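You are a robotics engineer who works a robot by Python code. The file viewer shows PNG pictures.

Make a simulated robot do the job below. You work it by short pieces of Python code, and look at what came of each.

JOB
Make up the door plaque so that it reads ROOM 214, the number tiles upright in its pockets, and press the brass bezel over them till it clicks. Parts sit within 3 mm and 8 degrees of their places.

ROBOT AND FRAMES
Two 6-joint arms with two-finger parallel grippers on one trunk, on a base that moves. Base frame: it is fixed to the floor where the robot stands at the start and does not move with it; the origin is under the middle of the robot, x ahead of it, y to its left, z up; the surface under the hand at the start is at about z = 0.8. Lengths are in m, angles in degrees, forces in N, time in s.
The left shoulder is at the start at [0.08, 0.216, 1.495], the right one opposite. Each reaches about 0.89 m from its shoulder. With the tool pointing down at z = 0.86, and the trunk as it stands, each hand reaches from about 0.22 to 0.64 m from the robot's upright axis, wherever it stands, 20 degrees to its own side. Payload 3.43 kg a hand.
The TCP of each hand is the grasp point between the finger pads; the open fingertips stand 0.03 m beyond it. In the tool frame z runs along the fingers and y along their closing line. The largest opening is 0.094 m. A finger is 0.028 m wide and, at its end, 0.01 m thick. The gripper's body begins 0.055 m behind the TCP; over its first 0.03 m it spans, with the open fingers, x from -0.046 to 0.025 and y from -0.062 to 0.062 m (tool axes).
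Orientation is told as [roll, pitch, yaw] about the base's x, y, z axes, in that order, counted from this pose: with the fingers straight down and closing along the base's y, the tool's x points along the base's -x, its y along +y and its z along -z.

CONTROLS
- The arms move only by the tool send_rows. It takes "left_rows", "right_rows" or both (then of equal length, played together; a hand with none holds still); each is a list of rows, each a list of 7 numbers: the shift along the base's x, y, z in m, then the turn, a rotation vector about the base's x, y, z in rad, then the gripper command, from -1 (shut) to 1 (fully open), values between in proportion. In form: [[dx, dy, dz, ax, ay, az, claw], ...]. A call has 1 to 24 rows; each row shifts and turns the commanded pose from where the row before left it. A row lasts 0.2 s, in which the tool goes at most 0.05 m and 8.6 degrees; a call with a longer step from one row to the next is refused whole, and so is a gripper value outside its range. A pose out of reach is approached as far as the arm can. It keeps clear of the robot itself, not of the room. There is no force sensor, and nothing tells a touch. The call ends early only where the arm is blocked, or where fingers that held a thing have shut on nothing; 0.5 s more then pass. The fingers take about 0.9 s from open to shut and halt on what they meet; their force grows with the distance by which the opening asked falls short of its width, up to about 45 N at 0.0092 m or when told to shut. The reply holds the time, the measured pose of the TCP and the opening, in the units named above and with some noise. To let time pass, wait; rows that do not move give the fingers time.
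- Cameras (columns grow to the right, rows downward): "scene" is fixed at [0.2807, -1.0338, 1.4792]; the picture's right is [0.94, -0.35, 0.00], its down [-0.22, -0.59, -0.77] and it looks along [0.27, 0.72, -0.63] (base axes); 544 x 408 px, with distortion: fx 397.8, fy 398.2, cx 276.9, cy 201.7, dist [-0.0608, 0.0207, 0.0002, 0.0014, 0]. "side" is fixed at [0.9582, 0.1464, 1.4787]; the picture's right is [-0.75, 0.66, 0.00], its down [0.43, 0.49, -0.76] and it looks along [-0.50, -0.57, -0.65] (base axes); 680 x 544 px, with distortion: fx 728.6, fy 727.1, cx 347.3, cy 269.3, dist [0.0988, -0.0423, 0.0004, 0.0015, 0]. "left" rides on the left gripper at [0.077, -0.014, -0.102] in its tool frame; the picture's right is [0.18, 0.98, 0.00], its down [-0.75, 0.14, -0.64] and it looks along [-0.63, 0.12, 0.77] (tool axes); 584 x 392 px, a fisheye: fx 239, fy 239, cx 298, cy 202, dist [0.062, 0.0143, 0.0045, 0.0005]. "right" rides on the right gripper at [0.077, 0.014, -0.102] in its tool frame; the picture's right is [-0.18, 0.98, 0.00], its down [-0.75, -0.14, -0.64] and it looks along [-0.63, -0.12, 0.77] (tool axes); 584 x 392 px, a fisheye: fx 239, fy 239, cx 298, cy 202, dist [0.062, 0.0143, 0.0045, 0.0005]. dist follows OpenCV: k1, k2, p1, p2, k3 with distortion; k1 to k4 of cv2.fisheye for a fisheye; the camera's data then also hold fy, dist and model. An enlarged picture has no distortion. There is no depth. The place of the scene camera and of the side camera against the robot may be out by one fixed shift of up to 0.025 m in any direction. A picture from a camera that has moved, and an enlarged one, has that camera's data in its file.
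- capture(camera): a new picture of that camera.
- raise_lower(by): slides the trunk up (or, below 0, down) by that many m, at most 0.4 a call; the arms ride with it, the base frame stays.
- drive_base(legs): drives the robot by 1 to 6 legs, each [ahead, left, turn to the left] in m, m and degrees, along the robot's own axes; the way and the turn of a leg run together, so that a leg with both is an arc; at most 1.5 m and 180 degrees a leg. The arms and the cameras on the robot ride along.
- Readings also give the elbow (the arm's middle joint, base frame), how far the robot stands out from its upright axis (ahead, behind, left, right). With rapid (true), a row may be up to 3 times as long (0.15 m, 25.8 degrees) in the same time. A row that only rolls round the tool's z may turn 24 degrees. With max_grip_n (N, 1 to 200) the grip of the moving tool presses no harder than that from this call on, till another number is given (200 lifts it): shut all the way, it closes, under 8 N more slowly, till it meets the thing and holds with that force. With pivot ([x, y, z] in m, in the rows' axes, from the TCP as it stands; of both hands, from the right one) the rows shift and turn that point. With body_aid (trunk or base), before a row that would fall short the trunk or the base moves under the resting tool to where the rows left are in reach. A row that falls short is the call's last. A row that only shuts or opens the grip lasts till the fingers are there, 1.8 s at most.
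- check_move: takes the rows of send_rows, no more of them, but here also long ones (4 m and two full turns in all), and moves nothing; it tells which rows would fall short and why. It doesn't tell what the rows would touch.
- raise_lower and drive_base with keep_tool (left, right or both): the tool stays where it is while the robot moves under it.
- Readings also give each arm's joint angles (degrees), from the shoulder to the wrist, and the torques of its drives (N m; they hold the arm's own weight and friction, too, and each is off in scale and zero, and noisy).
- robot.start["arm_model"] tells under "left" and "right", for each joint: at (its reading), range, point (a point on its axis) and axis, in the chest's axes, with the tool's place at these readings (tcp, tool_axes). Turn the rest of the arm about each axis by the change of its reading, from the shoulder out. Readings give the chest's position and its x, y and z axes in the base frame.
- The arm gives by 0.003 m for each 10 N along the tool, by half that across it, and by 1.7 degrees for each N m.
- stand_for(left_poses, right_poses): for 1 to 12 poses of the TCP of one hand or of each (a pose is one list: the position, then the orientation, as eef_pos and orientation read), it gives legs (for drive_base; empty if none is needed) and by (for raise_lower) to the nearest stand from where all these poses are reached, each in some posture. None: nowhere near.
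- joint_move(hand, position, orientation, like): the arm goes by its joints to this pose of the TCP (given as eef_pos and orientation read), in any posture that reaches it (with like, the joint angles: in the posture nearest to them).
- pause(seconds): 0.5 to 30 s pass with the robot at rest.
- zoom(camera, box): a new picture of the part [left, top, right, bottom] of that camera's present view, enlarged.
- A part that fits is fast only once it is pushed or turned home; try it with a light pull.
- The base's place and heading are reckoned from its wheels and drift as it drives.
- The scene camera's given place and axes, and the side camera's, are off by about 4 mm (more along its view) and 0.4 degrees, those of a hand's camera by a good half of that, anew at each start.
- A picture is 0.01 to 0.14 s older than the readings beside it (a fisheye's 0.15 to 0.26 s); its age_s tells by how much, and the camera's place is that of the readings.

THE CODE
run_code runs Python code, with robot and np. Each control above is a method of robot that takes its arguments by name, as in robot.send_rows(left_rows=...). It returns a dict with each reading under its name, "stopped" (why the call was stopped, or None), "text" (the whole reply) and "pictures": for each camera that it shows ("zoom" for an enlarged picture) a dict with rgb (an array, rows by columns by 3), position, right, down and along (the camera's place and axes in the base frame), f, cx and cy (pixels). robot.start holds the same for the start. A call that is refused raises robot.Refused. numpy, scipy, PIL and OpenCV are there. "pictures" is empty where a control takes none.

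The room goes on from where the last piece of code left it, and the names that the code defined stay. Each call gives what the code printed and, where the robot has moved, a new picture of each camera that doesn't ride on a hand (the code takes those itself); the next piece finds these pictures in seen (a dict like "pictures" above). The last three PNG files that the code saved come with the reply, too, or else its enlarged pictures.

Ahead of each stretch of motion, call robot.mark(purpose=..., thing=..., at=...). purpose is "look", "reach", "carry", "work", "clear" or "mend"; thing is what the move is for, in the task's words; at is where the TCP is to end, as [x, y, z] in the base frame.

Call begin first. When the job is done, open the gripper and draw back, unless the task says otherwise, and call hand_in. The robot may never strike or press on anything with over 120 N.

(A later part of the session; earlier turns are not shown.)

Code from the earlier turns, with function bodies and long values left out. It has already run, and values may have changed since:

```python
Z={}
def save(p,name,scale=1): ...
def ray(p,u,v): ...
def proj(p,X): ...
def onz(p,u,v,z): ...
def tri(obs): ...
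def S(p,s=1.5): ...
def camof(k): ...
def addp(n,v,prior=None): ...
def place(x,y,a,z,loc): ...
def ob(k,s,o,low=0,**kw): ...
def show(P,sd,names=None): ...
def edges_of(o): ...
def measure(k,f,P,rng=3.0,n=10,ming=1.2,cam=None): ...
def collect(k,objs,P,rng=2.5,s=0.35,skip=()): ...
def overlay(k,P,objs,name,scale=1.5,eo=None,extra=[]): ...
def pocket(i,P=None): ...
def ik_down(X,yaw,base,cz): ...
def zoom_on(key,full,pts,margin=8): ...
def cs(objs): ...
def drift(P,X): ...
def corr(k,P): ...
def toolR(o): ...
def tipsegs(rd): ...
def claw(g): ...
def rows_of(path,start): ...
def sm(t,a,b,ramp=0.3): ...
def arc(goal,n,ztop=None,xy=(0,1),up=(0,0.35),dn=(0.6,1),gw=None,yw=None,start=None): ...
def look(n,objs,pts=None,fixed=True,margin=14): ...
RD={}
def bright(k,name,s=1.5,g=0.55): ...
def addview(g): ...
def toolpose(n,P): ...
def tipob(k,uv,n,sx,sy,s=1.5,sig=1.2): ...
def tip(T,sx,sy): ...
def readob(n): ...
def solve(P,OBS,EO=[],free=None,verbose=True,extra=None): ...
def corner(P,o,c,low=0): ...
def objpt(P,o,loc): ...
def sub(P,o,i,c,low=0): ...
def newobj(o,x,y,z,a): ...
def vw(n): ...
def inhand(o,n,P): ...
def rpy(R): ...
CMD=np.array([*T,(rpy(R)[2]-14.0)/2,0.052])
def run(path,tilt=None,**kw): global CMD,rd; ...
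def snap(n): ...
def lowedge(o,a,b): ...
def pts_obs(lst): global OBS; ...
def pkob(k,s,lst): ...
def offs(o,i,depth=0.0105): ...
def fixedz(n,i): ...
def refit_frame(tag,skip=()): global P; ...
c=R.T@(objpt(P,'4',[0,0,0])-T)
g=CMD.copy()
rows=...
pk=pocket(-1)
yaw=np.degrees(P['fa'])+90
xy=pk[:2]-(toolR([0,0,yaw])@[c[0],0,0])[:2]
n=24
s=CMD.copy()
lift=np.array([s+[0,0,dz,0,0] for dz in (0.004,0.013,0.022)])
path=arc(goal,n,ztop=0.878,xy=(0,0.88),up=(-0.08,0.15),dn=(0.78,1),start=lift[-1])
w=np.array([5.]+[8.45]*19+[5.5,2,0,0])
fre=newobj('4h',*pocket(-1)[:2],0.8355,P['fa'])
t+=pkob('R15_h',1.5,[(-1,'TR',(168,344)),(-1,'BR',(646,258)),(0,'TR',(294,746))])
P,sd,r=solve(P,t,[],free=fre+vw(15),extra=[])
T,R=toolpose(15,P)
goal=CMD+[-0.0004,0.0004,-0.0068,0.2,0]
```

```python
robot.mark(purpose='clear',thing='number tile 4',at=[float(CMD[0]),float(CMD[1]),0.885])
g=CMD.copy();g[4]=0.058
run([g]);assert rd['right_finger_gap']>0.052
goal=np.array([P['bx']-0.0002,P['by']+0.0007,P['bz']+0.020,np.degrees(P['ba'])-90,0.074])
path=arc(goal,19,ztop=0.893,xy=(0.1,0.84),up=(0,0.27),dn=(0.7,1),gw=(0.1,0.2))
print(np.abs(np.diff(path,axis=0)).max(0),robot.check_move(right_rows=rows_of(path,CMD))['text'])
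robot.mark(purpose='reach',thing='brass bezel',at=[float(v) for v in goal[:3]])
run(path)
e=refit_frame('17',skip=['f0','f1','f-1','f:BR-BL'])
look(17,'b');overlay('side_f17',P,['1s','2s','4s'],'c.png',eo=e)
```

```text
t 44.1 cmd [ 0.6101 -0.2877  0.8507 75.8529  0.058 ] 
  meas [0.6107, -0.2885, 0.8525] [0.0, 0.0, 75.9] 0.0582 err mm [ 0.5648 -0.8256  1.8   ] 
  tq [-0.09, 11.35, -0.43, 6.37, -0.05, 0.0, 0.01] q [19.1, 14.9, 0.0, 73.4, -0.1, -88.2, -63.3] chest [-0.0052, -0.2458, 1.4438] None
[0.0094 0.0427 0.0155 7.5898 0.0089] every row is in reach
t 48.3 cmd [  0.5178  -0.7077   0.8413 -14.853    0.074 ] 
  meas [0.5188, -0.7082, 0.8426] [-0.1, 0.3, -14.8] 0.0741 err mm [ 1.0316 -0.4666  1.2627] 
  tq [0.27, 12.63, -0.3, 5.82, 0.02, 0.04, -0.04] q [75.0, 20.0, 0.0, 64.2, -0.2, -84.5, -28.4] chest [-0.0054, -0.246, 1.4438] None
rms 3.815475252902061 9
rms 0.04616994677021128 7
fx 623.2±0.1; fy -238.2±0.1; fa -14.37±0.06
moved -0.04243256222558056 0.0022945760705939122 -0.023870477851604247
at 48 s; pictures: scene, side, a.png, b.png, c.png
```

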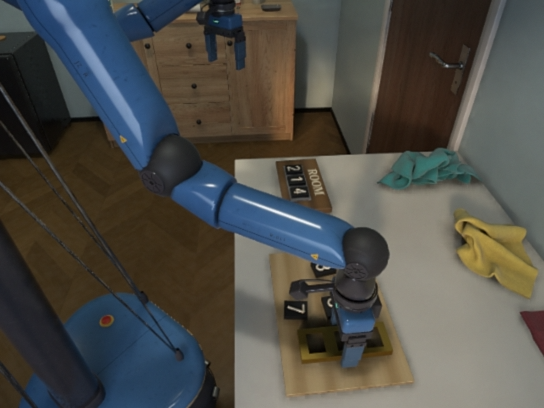

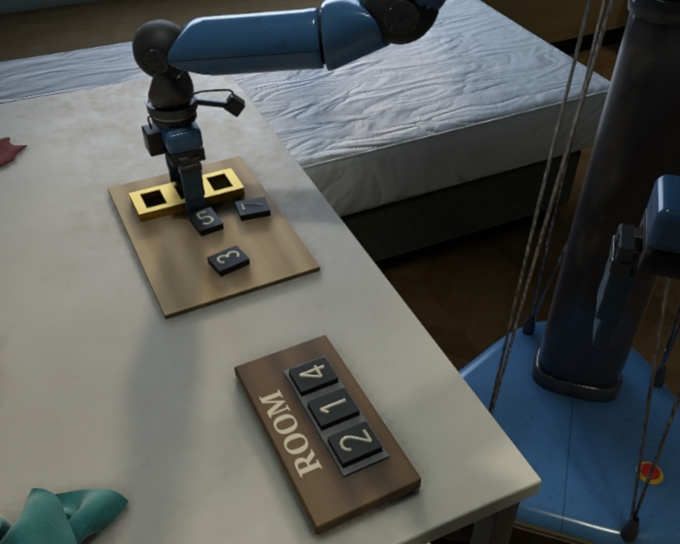

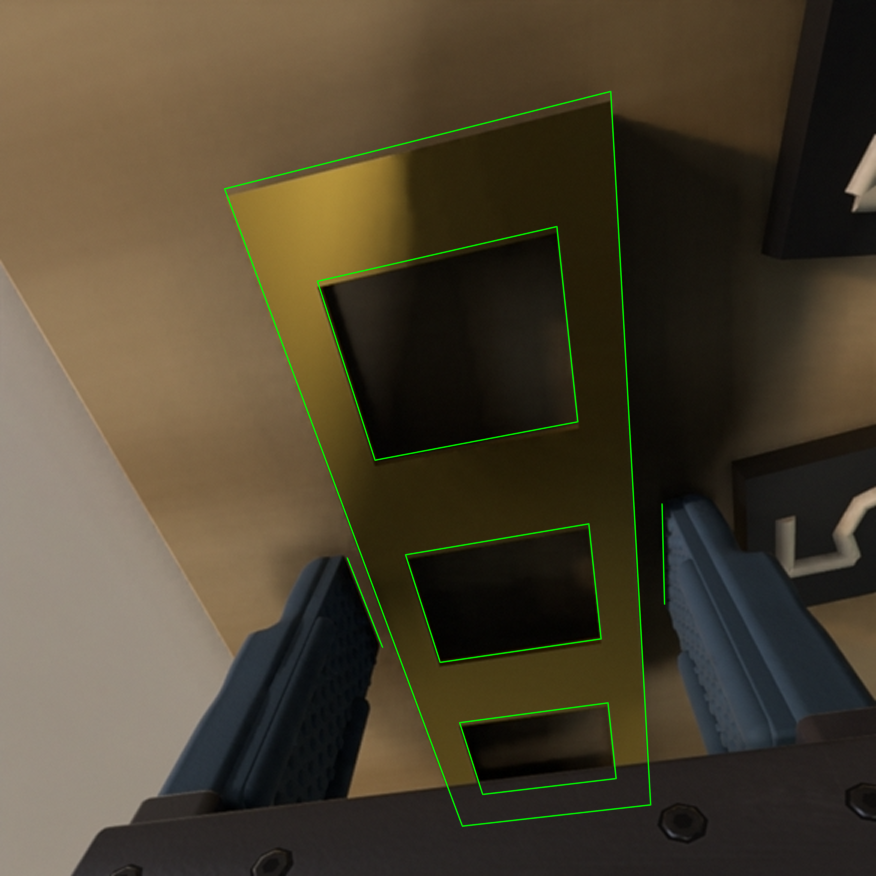

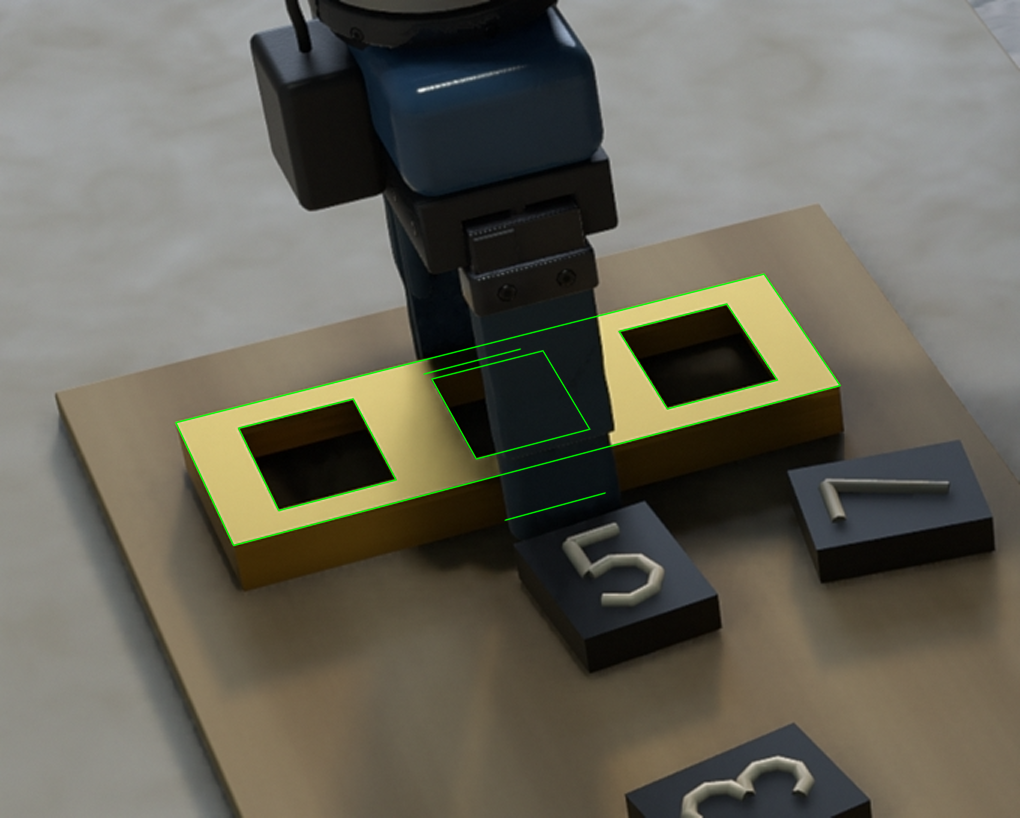

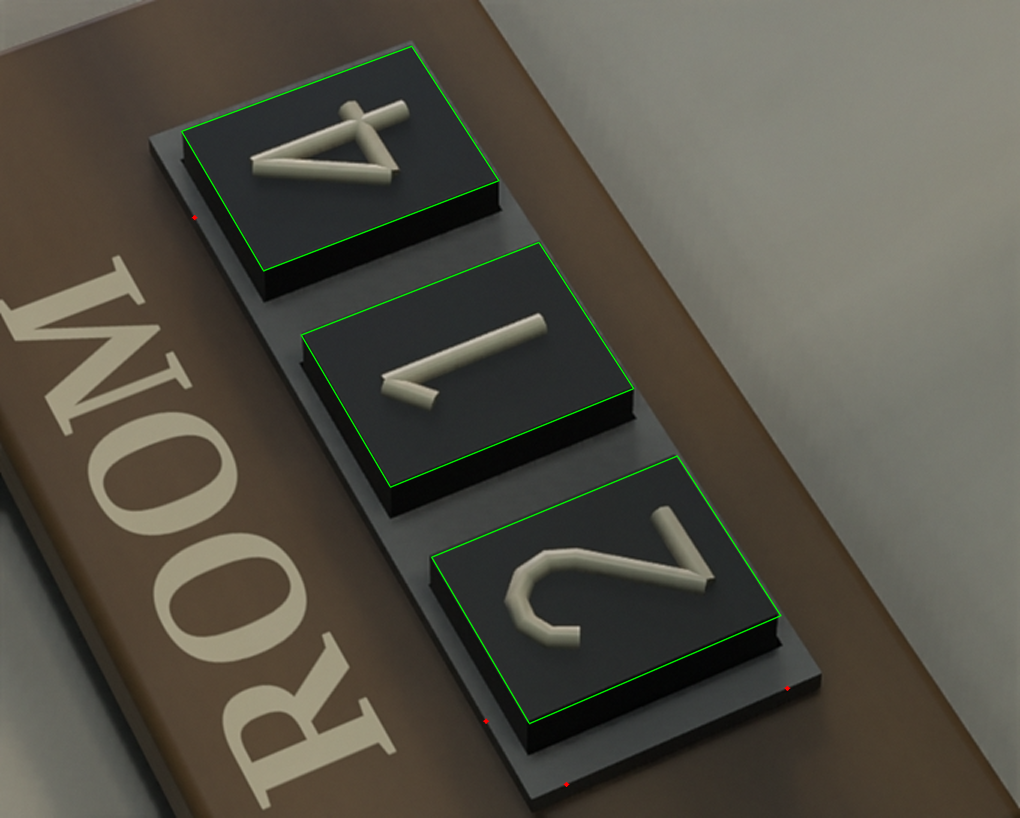

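```python
P['fx']=0.62329;P['fa']=np.radians(-14.35)
t=pts_obs([('R17_a',1.5,'b',0,dict(BL=(228,195),TL=(611,101)))])
P,sd,r=solve(P,t,[],free=vw(17),extra=[])
e=collect('R17_a','b',P,rng=3,s=0.5,skip=['b:TR-BR','b-1:TR-BR'])
P,sd,r=solve(P,t,e,free=vw(17),extra=[]);inhand('b',17,P);T,R=toolpose(17,P);print(T,rpy(R),(T-CMD[:3])*1000)
c=R.T@(objpt(P,'b',[0,0,0])-T);assert abs(c[0])<0.003 and abs(c[2]-0.02)<0.002
g=CMD.copy();g[4]=0
run([g],max_grip_n=45)
assert 0.055<rd['right_finger_gap']<0.062
pk=pocket(0);yaw=np.degrees(P['fa'])+90
xy=pk[:2]-(toolR([0,0,yaw])@[c[0],0,0])[:2]+[-0.0003,0.0004]
goal=np.array([xy[0],xy[1],0.8585,yaw+0.1,0])
path=arc(goal,23,ztop=0.884,xy=(0.1,0.81),up=(0,0.24),dn=(0.77,1));print(np.abs(np.diff(path,axis=0)).max(0))
robot.mark(purpose='carry',thing='brass bezel',at=[float(xy[0]),float(xy[1]),0.852])
run(path)
def bzviews(n):
    g=f'R{n}';Z[g]=robot.capture(camera='right')['pictures']['right'];addview(g);RD[n]=rd
    Z[g+'_h']=robot.zoom(camera='right',box=[200,10,390,245])['pictures']['zoom']
    Z[f'side_g{n}']=robot.zoom(camera='side',box=[250,340,425,480])['pictures']['zoom']
    Z[f'scene_g{n}']=robot.zoom(camera='scene',box=[255,148,345,216])['pictures']['zoom']
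bzviews(18)
bright('R18_h','a.png');bright('side_g18','b.png');bright('scene_g18','c.png',2)
```

```text
rms 0.6383569855591038 10
rms 1.3417049719192493 38
b top centre in tool mm [-0.4551 -0.6791 20.8345] yaw rel 89.96 tilt [ 0.4782 -0.0591]
[ 0.5179 -0.7077  0.8422] [ -0.0591   0.4782 -14.8082] [0.1072 0.0492 0.8369]
t 49.8 cmd [  0.5178  -0.7077   0.8413 -14.853    0.    ] 
  meas [0.5184, -0.7071, 0.8419] [0.0, 0.3, -14.8] 0.059 err mm [0.6316 0.6334 0.5627] 
  tq [0.17, 13.23, -0.28, 6.12, -0.02, -0.02, 0.01] q [75.0, 20.0, 0.0, 64.1, -0.2, -84.4, -28.4] chest [-0.0054, -0.246, 1.4438] None
[0.0092 0.0411 0.0134 6.5274 0.    ]
t 54.9 cmd [ 0.6229 -0.2382  0.8585 75.75    0.    ] 
  meas [0.6223, -0.2382, 0.859] [0.0, 0.2, 75.6] 0.059 err mm [-0.5772  0.0411  0.5   ] 
  tq [0.11, 12.79, -0.36, 6.62, 0.01, -0.11, 0.0] q [13.5, 19.4, 0.0, 68.1, -0.1, -87.6, -57.3] chest [-0.0052, -0.2458, 1.4438] None
at 55 s; pictures: scene, side, a.png, b.png, c.png
```

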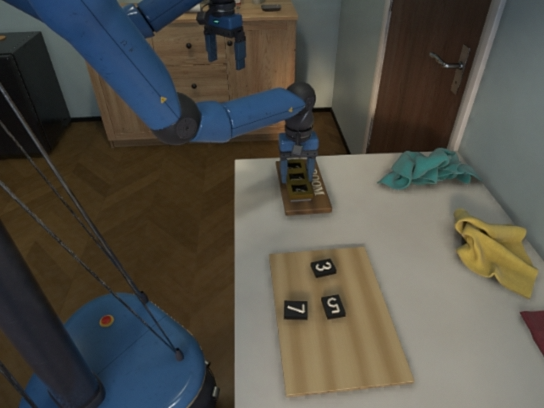

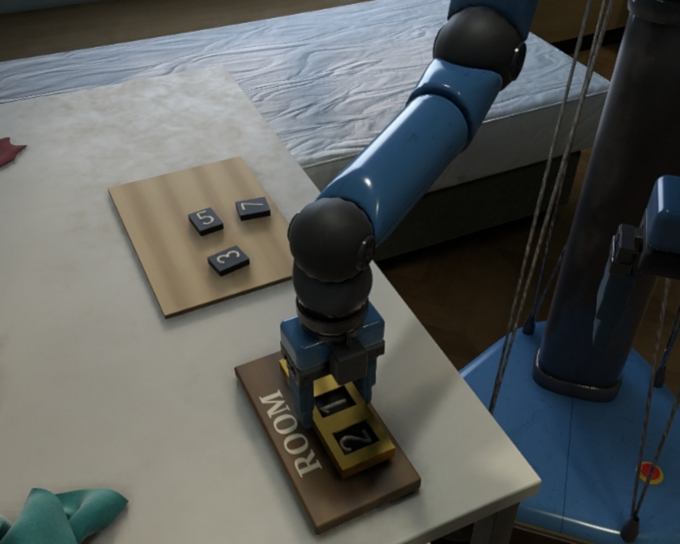

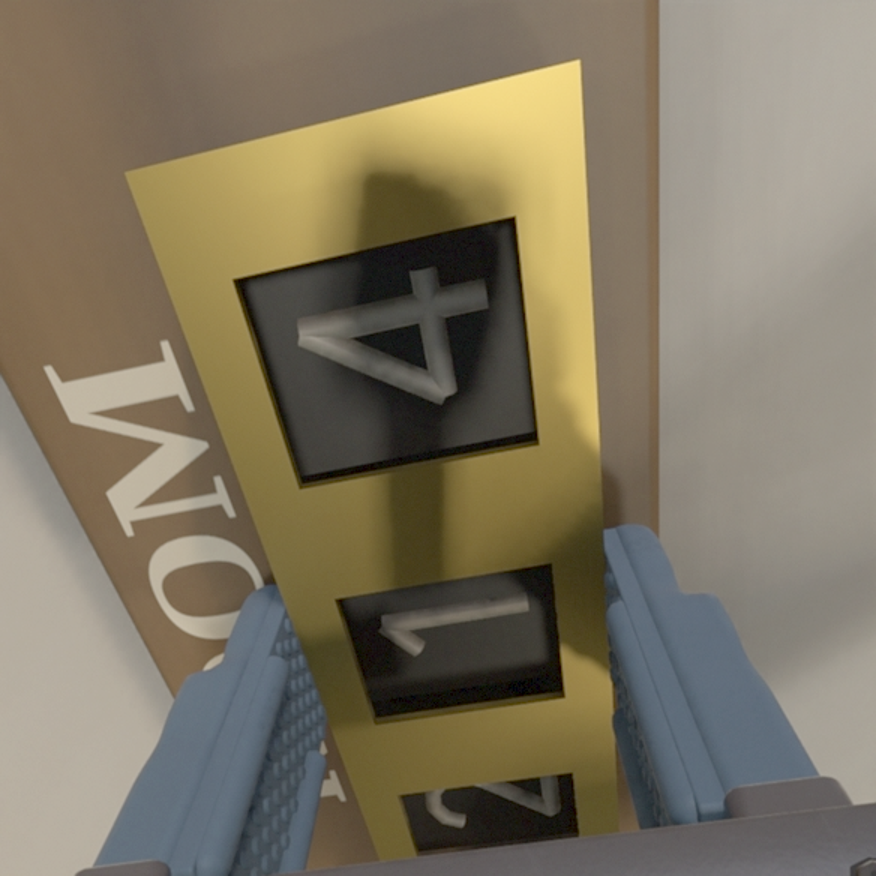

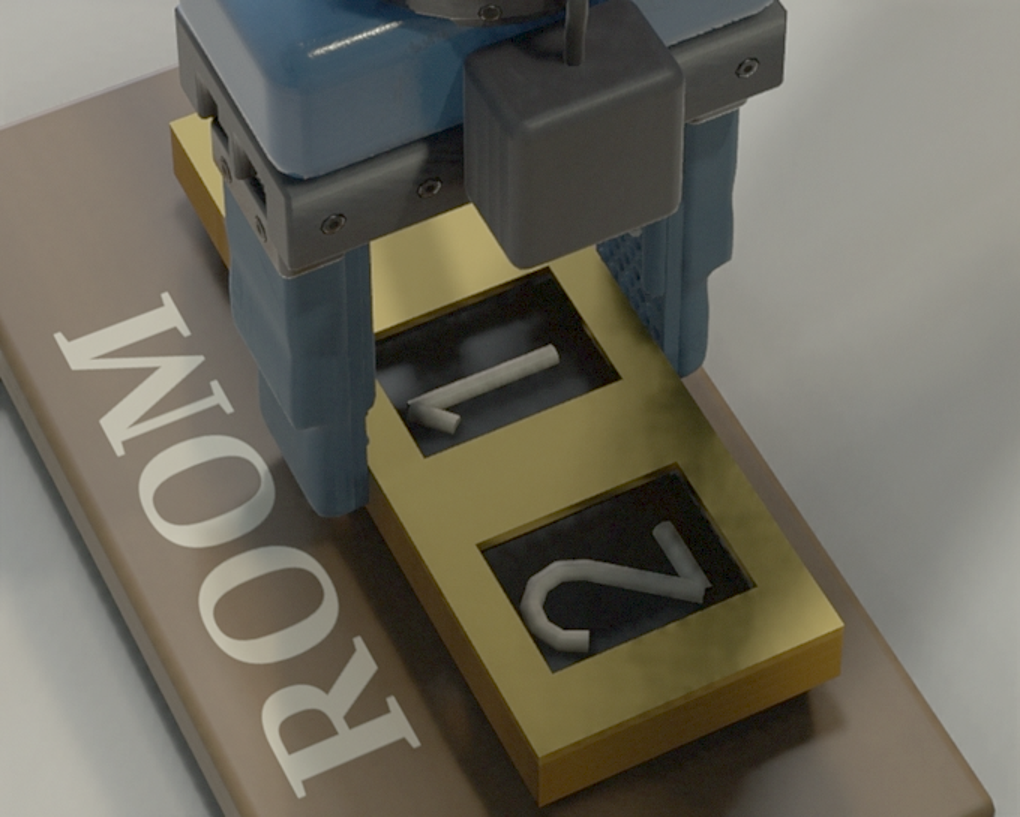

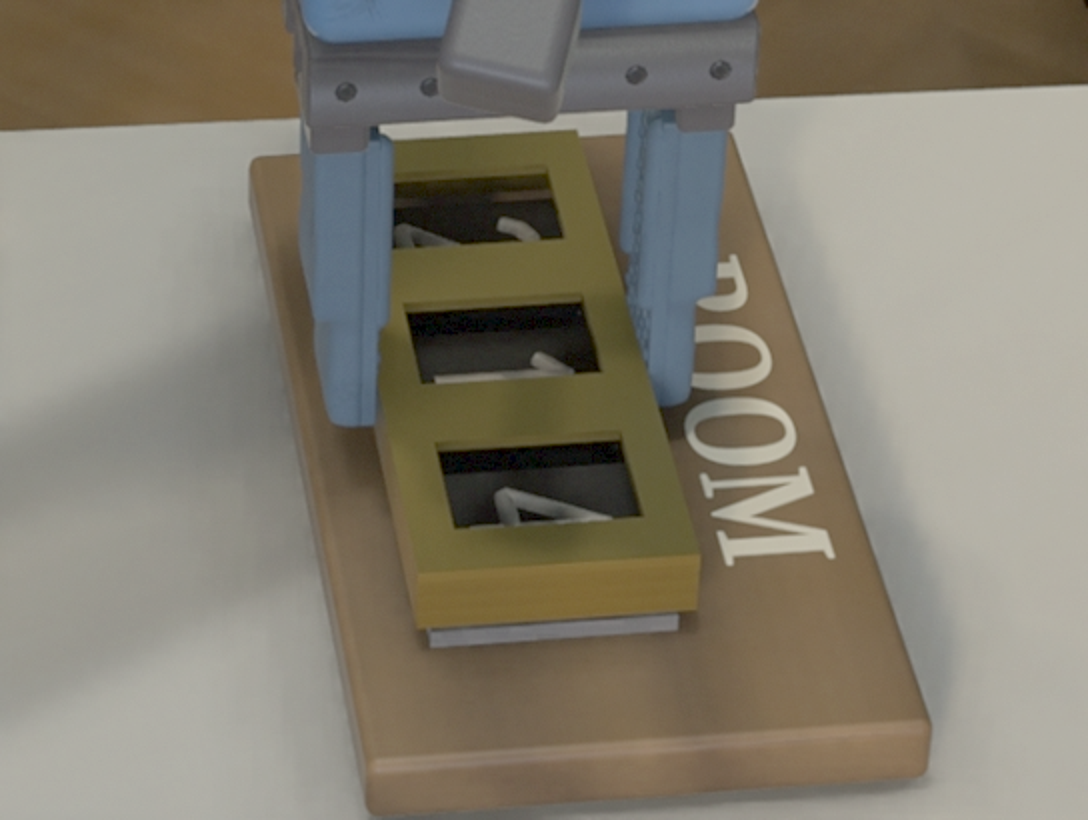

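```python
fre=newobj('bh',*pocket(0)[:2],0.838,P['fa'])
t=pts_obs([('side_g18',1.5,'bh',0,dict(TL=(538,756),BL=(844,627),TR=(169,123))),('scene_g18',2,'bh',0,dict(BR=(417,573),TR=(699,554),TL=(577,129)))])
P,sd,r=solve(P,t,[],free=fre,extra=[]);show(P,sd)
def partial(o,a,b,t0,t1):
    def f(P):
        A,B=corner(P,o,a),corner(P,o,b);return np.array([A+(B-A)*t0,A+(B-A)*t1])
    return f
def fit_bezel(n,rngs=(3,2),o='bh'):
    global P
    for rng in rngs:
        e=[x for x in collect(f'side_g{n}',[o],P,rng=rng) if x[4] in (o+':BL-TL',o+'0:BL-TL',o+'0:BR-BL',o+'0:TR-BR') or x[4].startswith(o+'1')]
        e+=[x for x in collect(f'scene_g{n}',[o],P,rng=min(rng,2)) if x[4] in (o+':TR-BR',o+':TL-TR',o+':BL-TL',o+'-1:TR-BR',o+'0:TR-BR',o+'1:TR-BR',o+'-1:BR-BL',o+'0:BR-BL')]
        for f in (partial(o,'TL','TR',0,0.35),partial(o,'BL','BR',0,0.4),partial(o,'TL','TR',0.85,1)):
            m=measure(f'side_g{n}',f,P,rng)
            if m is not None: e.append((f'side_g{n}',m,f,0.35,'p'))
        P,sd,r=solve(P,[],e,free=[o+k for k in ['x','y','z','a','r0','r1']],extra=[])
    show(P,sd);d=offs(o,0,0.0148);print('top above frame top mm',(P[o+'z']-P['fz'])*1000)
    overlay(f'side_g{n}',P,[o],'b.png',eo=e);overlay(f'scene_g{n}',P,[o],'c.png',2,eo=e,extra=[[corner(P,'f','TR'),corner(P,'f','BR')]]);return d
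d=fit_bezel(18)
```

```text
rms 0.40372716740357195 18
bhx 623.6±0.2; bhy -236.9±0.2; bhz 838.4±0.3; bha -14.47±0.10; bhr0 0.20±0.18; bhr1 -0.11±0.44
rms 0.765092050727429 44
rms 0.9033601020503002 44
bhx 623.6±0.0; bhy -236.9±0.0; bhz 838.5±0.0; bha -14.37±0.03; bhr0 0.08±0.05; bhr1 0.11±0.12
bh lower edge centre - pocket: world mm [0.2745 1.2775 3.2567] along up/left [-0.05  1.31] yaw -0.02
top above frame top mm 18.05662950815856
at 55 s; pictures: b.png, c.png
```

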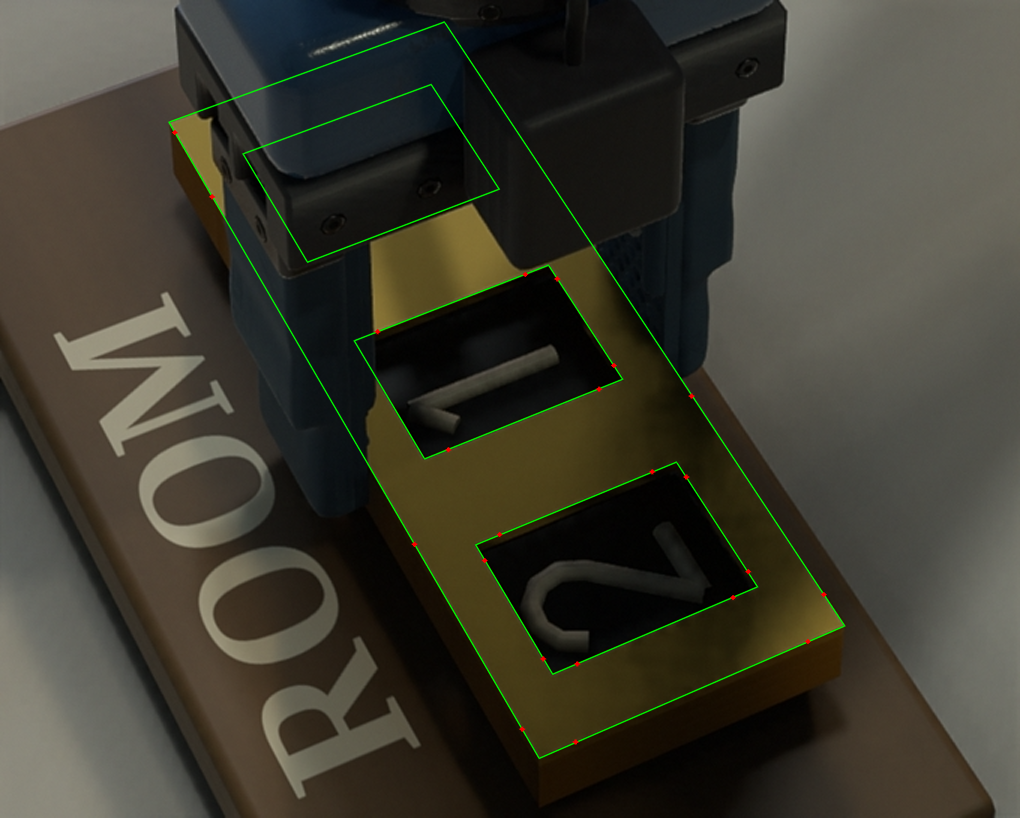

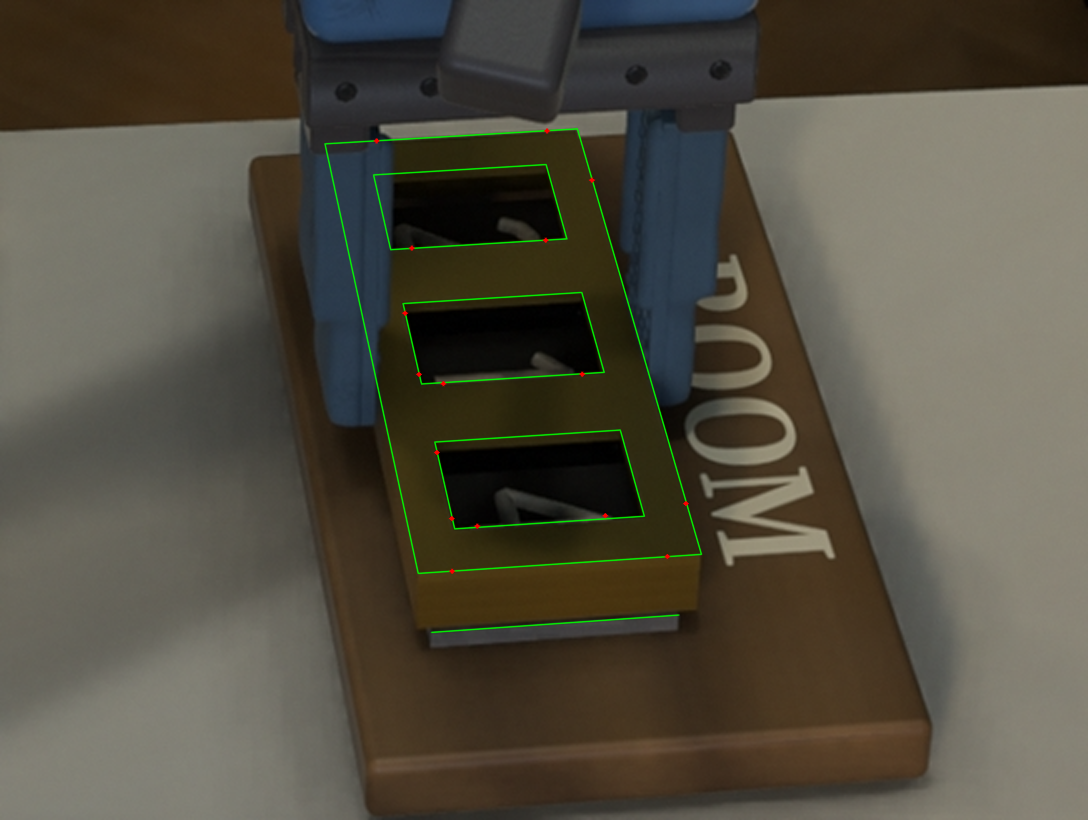

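```python
goal=CMD+[-0.0003,-0.00125,-0.008,0,0]
run(arc(goal,7,ztop=CMD[2]-0.001,xy=(0,0.28),up=(0,0.33),dn=(0.28,1)))
bzviews(19)
def init_bezel(n,zs,o='bh'):
    best=None
    for z in zs:
        Q=dict(P);Q.update({o+'x':P['fx'],o+'y':P['fy'],o+'z':z})
        e=[x for x in collect(f'side_g{n}',[o],Q,rng=1.5) if x[4] in (o+':BL-TL',o+'0:BL-TL',o+'1:BL-TL',o+'1:TR-BR',o+'0:TR-BR',o+'1:TL-TR')]
        print(round(z,4),len(e),end='; ')
        if best is None or len(e)>best[0]: best=(len(e),z)
    P.update({o+'x':P['fx'],o+'y':P['fy'],o+'z':best[1]})
init_bezel(19,np.arange(0.830,0.8365,0.0005))
d=fit_bezel(19,(2,1.5));bright('side_g19','a.png')
```

```text
t 56.5 cmd [ 0.6226 -0.2395  0.8505 75.75    0.    ] 
  meas [0.6222, -0.2404, 0.8508] [-0.1, 0.3, 75.6] 0.059 err mm [-0.3772 -0.9089  0.3   ] 
  tq [0.72, 11.65, -0.38, 5.58, -0.07, -0.15, -0.04] q [13.6, 19.4, 0.0, 66.8, -0.3, -86.4, -57.4] chest [-0.005, -0.2453, 1.4438] None
0.83 2; 0.8305 1; 0.831 1; 0.8315 6; 0.832 6; 0.8325 4; 0.833 0; 0.8335 1; 0.834 0; 0.8345 0; 0.835 0; 0.8355 0; 0.836 1; 0.8365 0; rms 0.7077452841045001 44
rms 0.702661455781818 44
bhx 623.2±0.0; bhy -238.4±0.0; bhz 831.6±0.0; bha -14.40±0.03; bhr0 0.00±0.06; bhr1 -0.06±0.12
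bh lower edge centre - pocket: world mm [-0.1028 -0.2159 -3.6497] along up/left [-0.05 -0.23] yaw -0.05
top above frame top mm 11.15028251919059
at 57 s; pictures: scene, side, b.png, c.png, a.png
```

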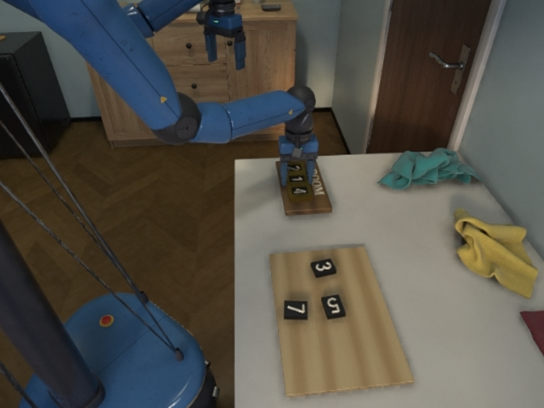

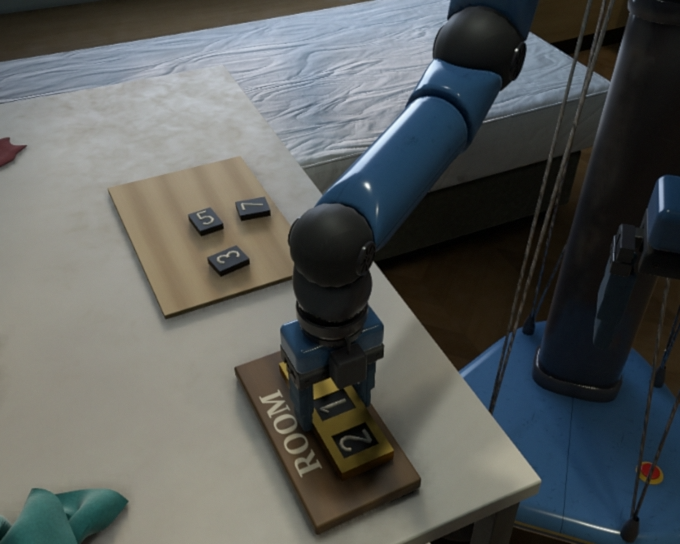

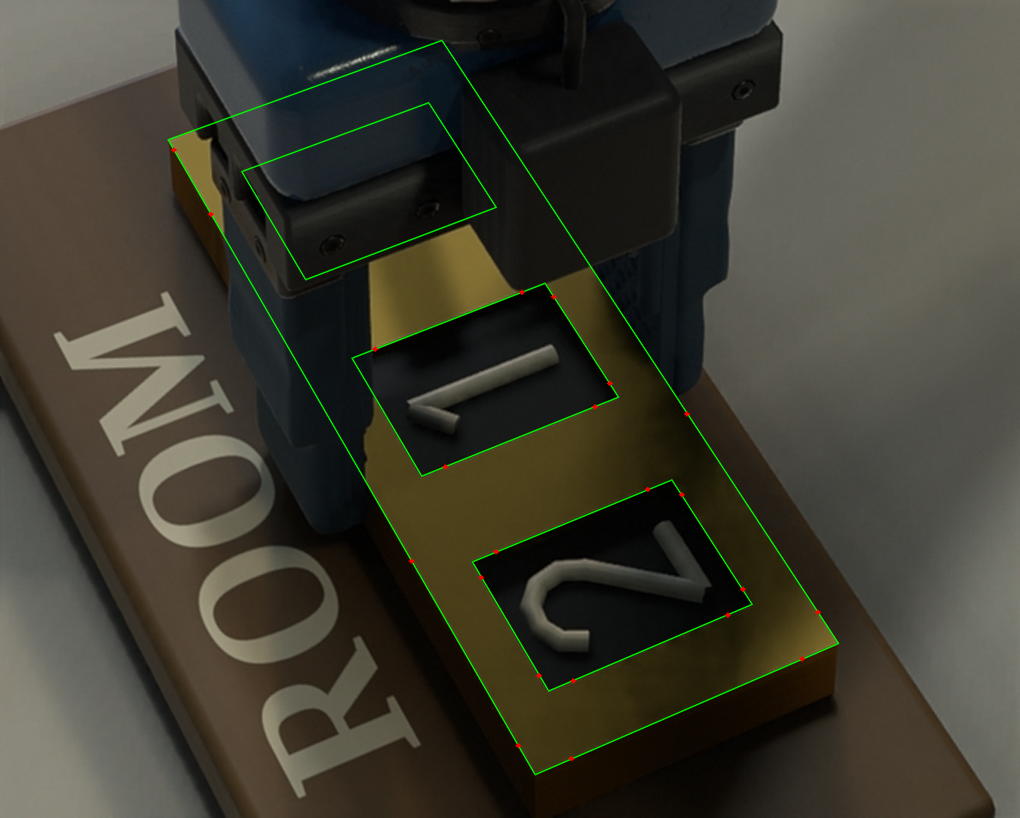

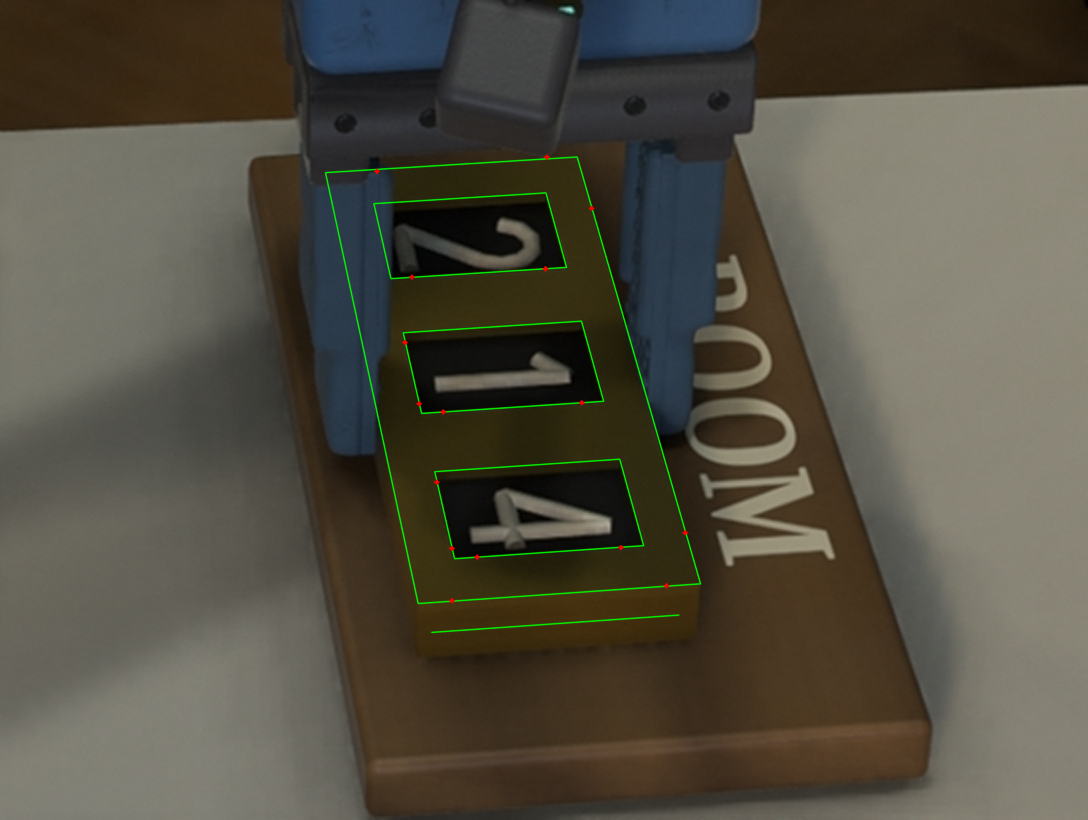

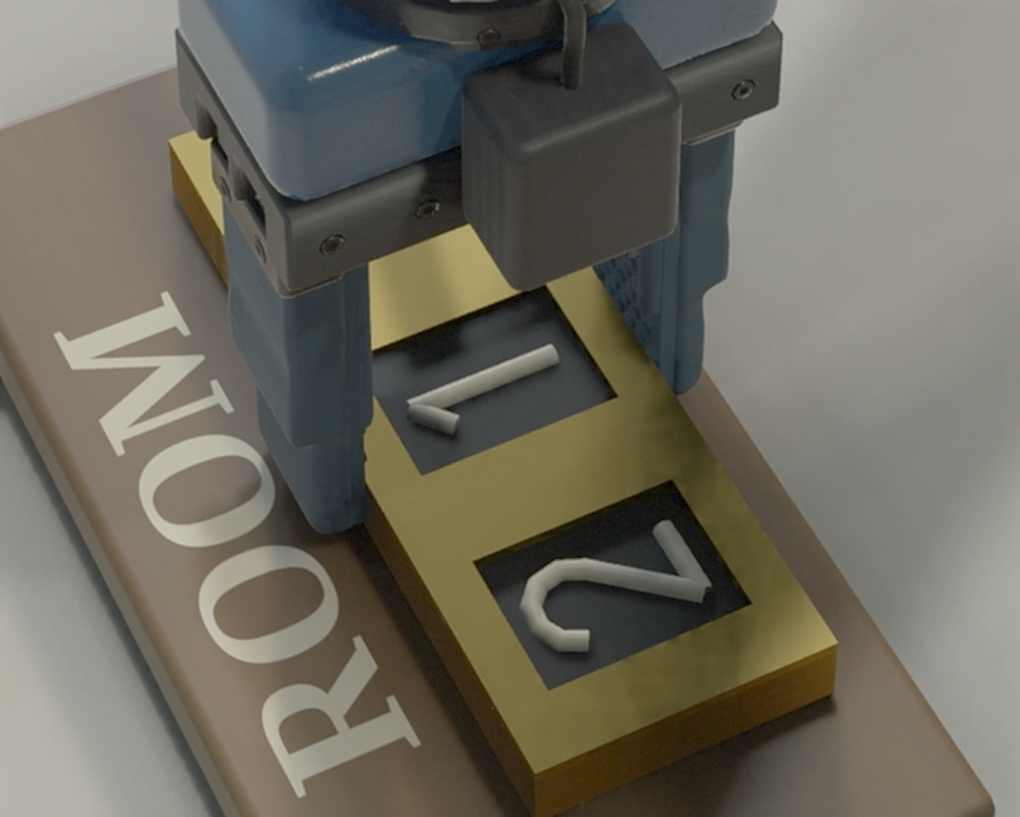

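```python
ZC=0.8516
robot.mark(purpose='work',thing='brass bezel',at=[float(CMD[0]),float(CMD[1]),0.851])
goal=CMD.copy();goal[2]=ZC-0.011
path=arc(goal,5);run(np.vstack([path,path[-1:]]))
bzviews(20);d=fit_bezel(20,(3,2));bright('R20_h','a.png')
```

```text
t 57.8 cmd [ 0.6226 -0.2395  0.8406 75.75    0.    ] 
  meas [0.6222, -0.2404, 0.8508] [-0.1, 0.3, 75.6] 0.059 err mm [-0.3772 -0.9089 10.2   ] 
  tq [0.54, 5.38, -0.35, 0.87, -0.14, 0.79, 0.0] q [13.7, 20.1, 0.0, 65.4, -0.2, -85.8, -57.5] chest [-0.0089, -0.244, 1.4445] None
rms 0.5364767426606615 44
rms 0.5379074863924196 44
bhx 623.1±0.0; bhy -238.4±0.0; bhz 831.5±0.0; bha -14.40±0.03; bhr0 0.03±0.05; bhr1 -0.04±0.12
bh lower edge centre - pocket: world mm [-0.1475 -0.147  -3.7425] along up/left [-0.11 -0.18] yaw -0.05
top above frame top mm 11.057500289834321
at 58 s; pictures: scene, side, b.png, c.png, a.png
```

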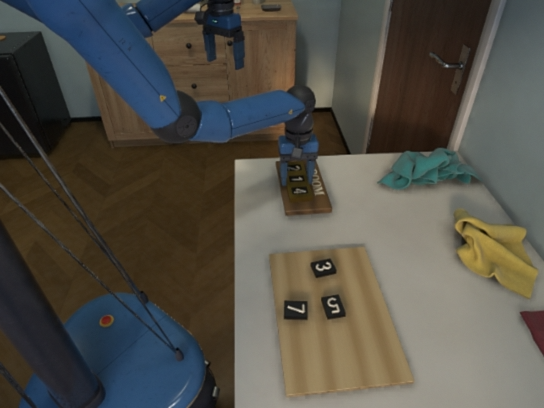

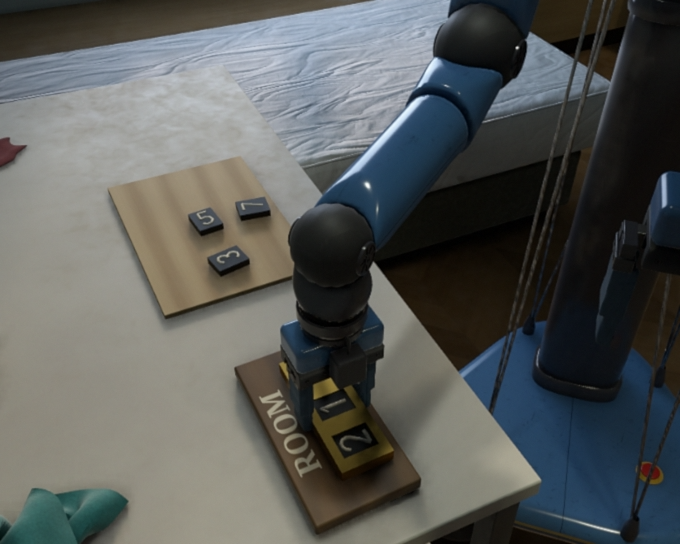

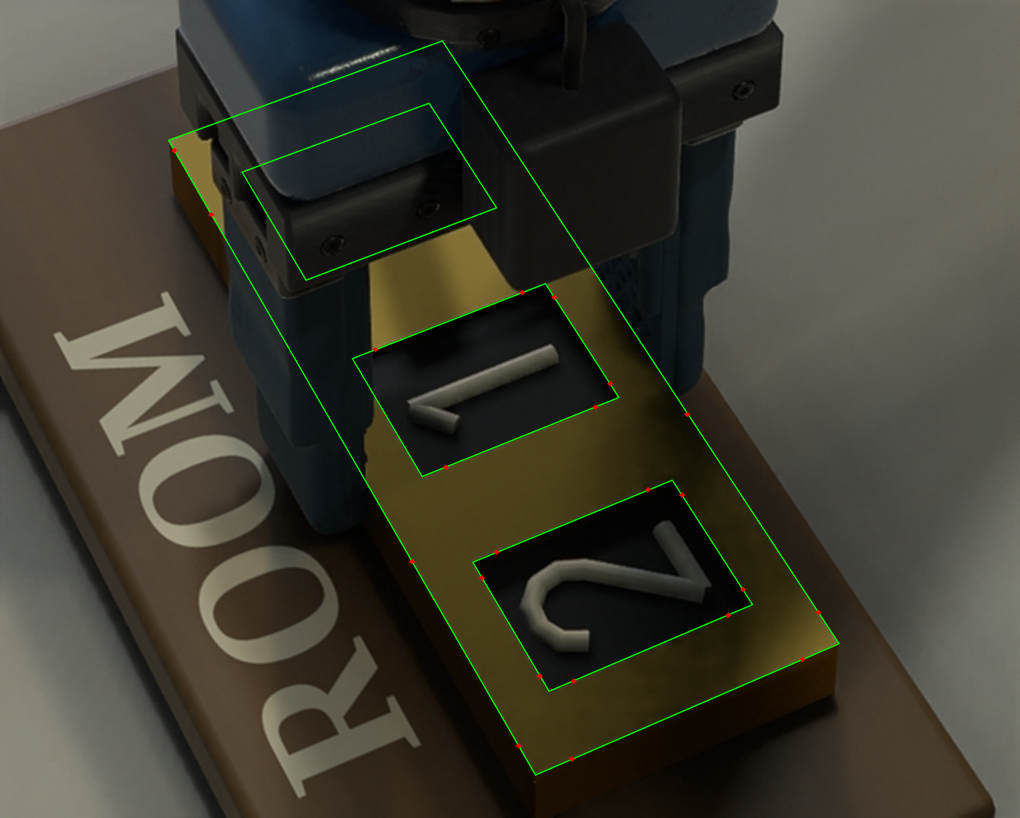

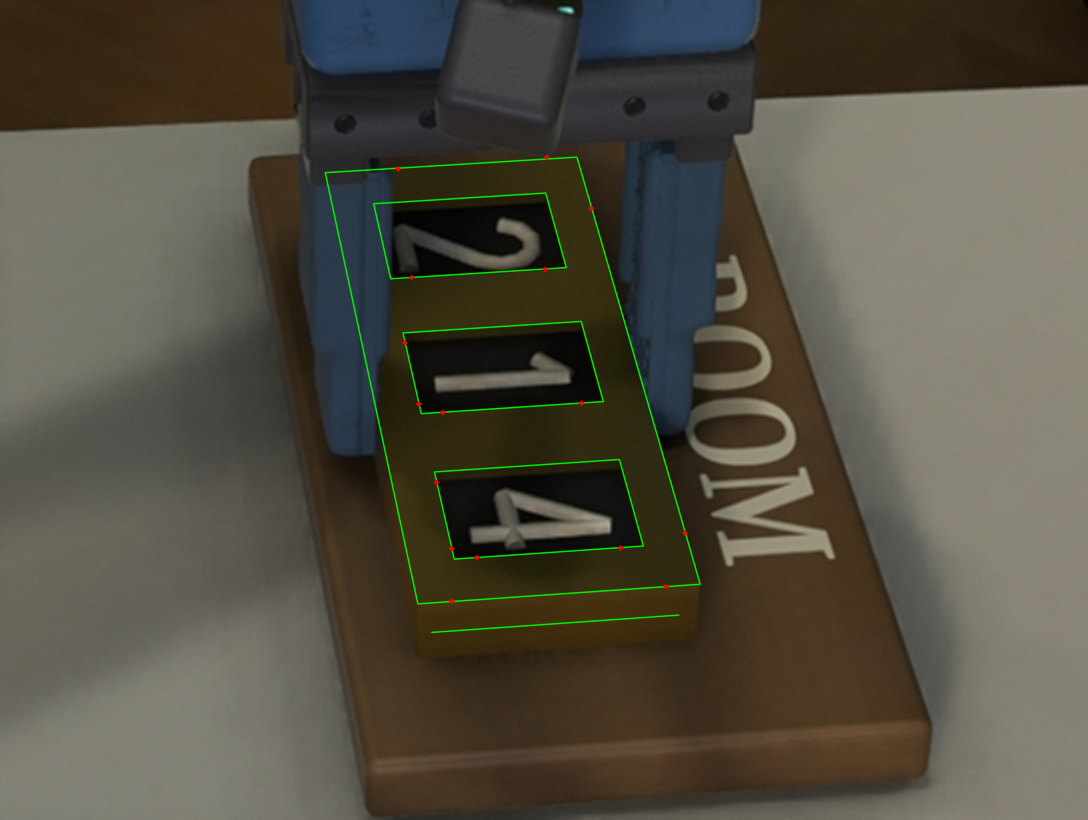

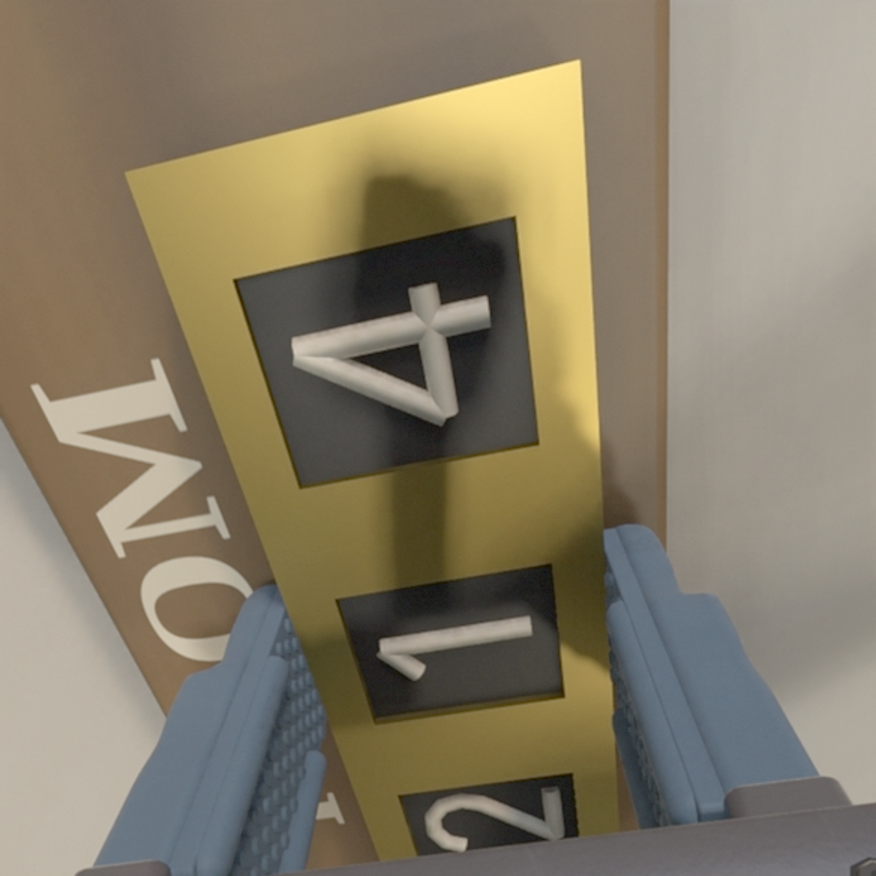

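```python
goal=CMD.copy();goal[2]=ZC-0.022
path=arc(goal,4);run(np.vstack([path,path[-1:]]))
bzviews(21);Z['side_w21']=robot.zoom(camera='side',box=[220,320,440,544])['pictures']['zoom']
robot.mark(purpose='work',thing='brass bezel',at=[float(CMD[0]),float(CMD[1]),0.855])
goal=CMD.copy();goal[2]=ZC+0.004
path=arc(goal,6);run(np.vstack([path,path[-1:]]))
bzviews(22);Z['side_w22']=robot.zoom(camera='side',box=[220,320,440,544])['pictures']['zoom']
def pair(a,b,name,s=1,g=0.6): save((255*(np.hstack([Z[a]['rgb'],Z[b]['rgb']])/255.)**g).astype(np.uint8),name,s)
pair('R21_h','R22_h','a.png');pair('side_g21','side_g22','b.png');pair('scene_g21','scene_g22','c.png',1.3)
```

```text
t 58.9 cmd [ 0.6226 -0.2395  0.8296 75.75    0.    ] 
  meas [0.6223, -0.2395, 0.8484] [-0.1, 0.0, 75.6] 0.0593 err mm [-0.2772 -0.0089 18.8   ] 
  tq [0.38, 2.02, -0.37, -4.47, 0.14, 1.16, -0.19] q [13.8, 20.6, 0.0, 63.8, 0.1, -84.6, -57.7] chest [-0.0113, -0.2437, 1.4456] None
t 60.6 cmd [ 0.6226 -0.2395  0.8556 75.75    0.    ] 
  meas [0.6241, -0.2402, 0.8575] [0.1, 0.2, 75.7] 0.0591 err mm [ 1.5228 -0.7089  1.9   ] 
  tq [0.25, 13.6, -0.33, 6.06, 0.04, -0.01, -0.01] q [13.7, 19.3, 0.0, 67.8, -0.1, -87.3, -57.5] chest [-0.0045, -0.2449, 1.4452] None
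at 61 s; pictures: scene, side, a.png, b.png, c.png
```

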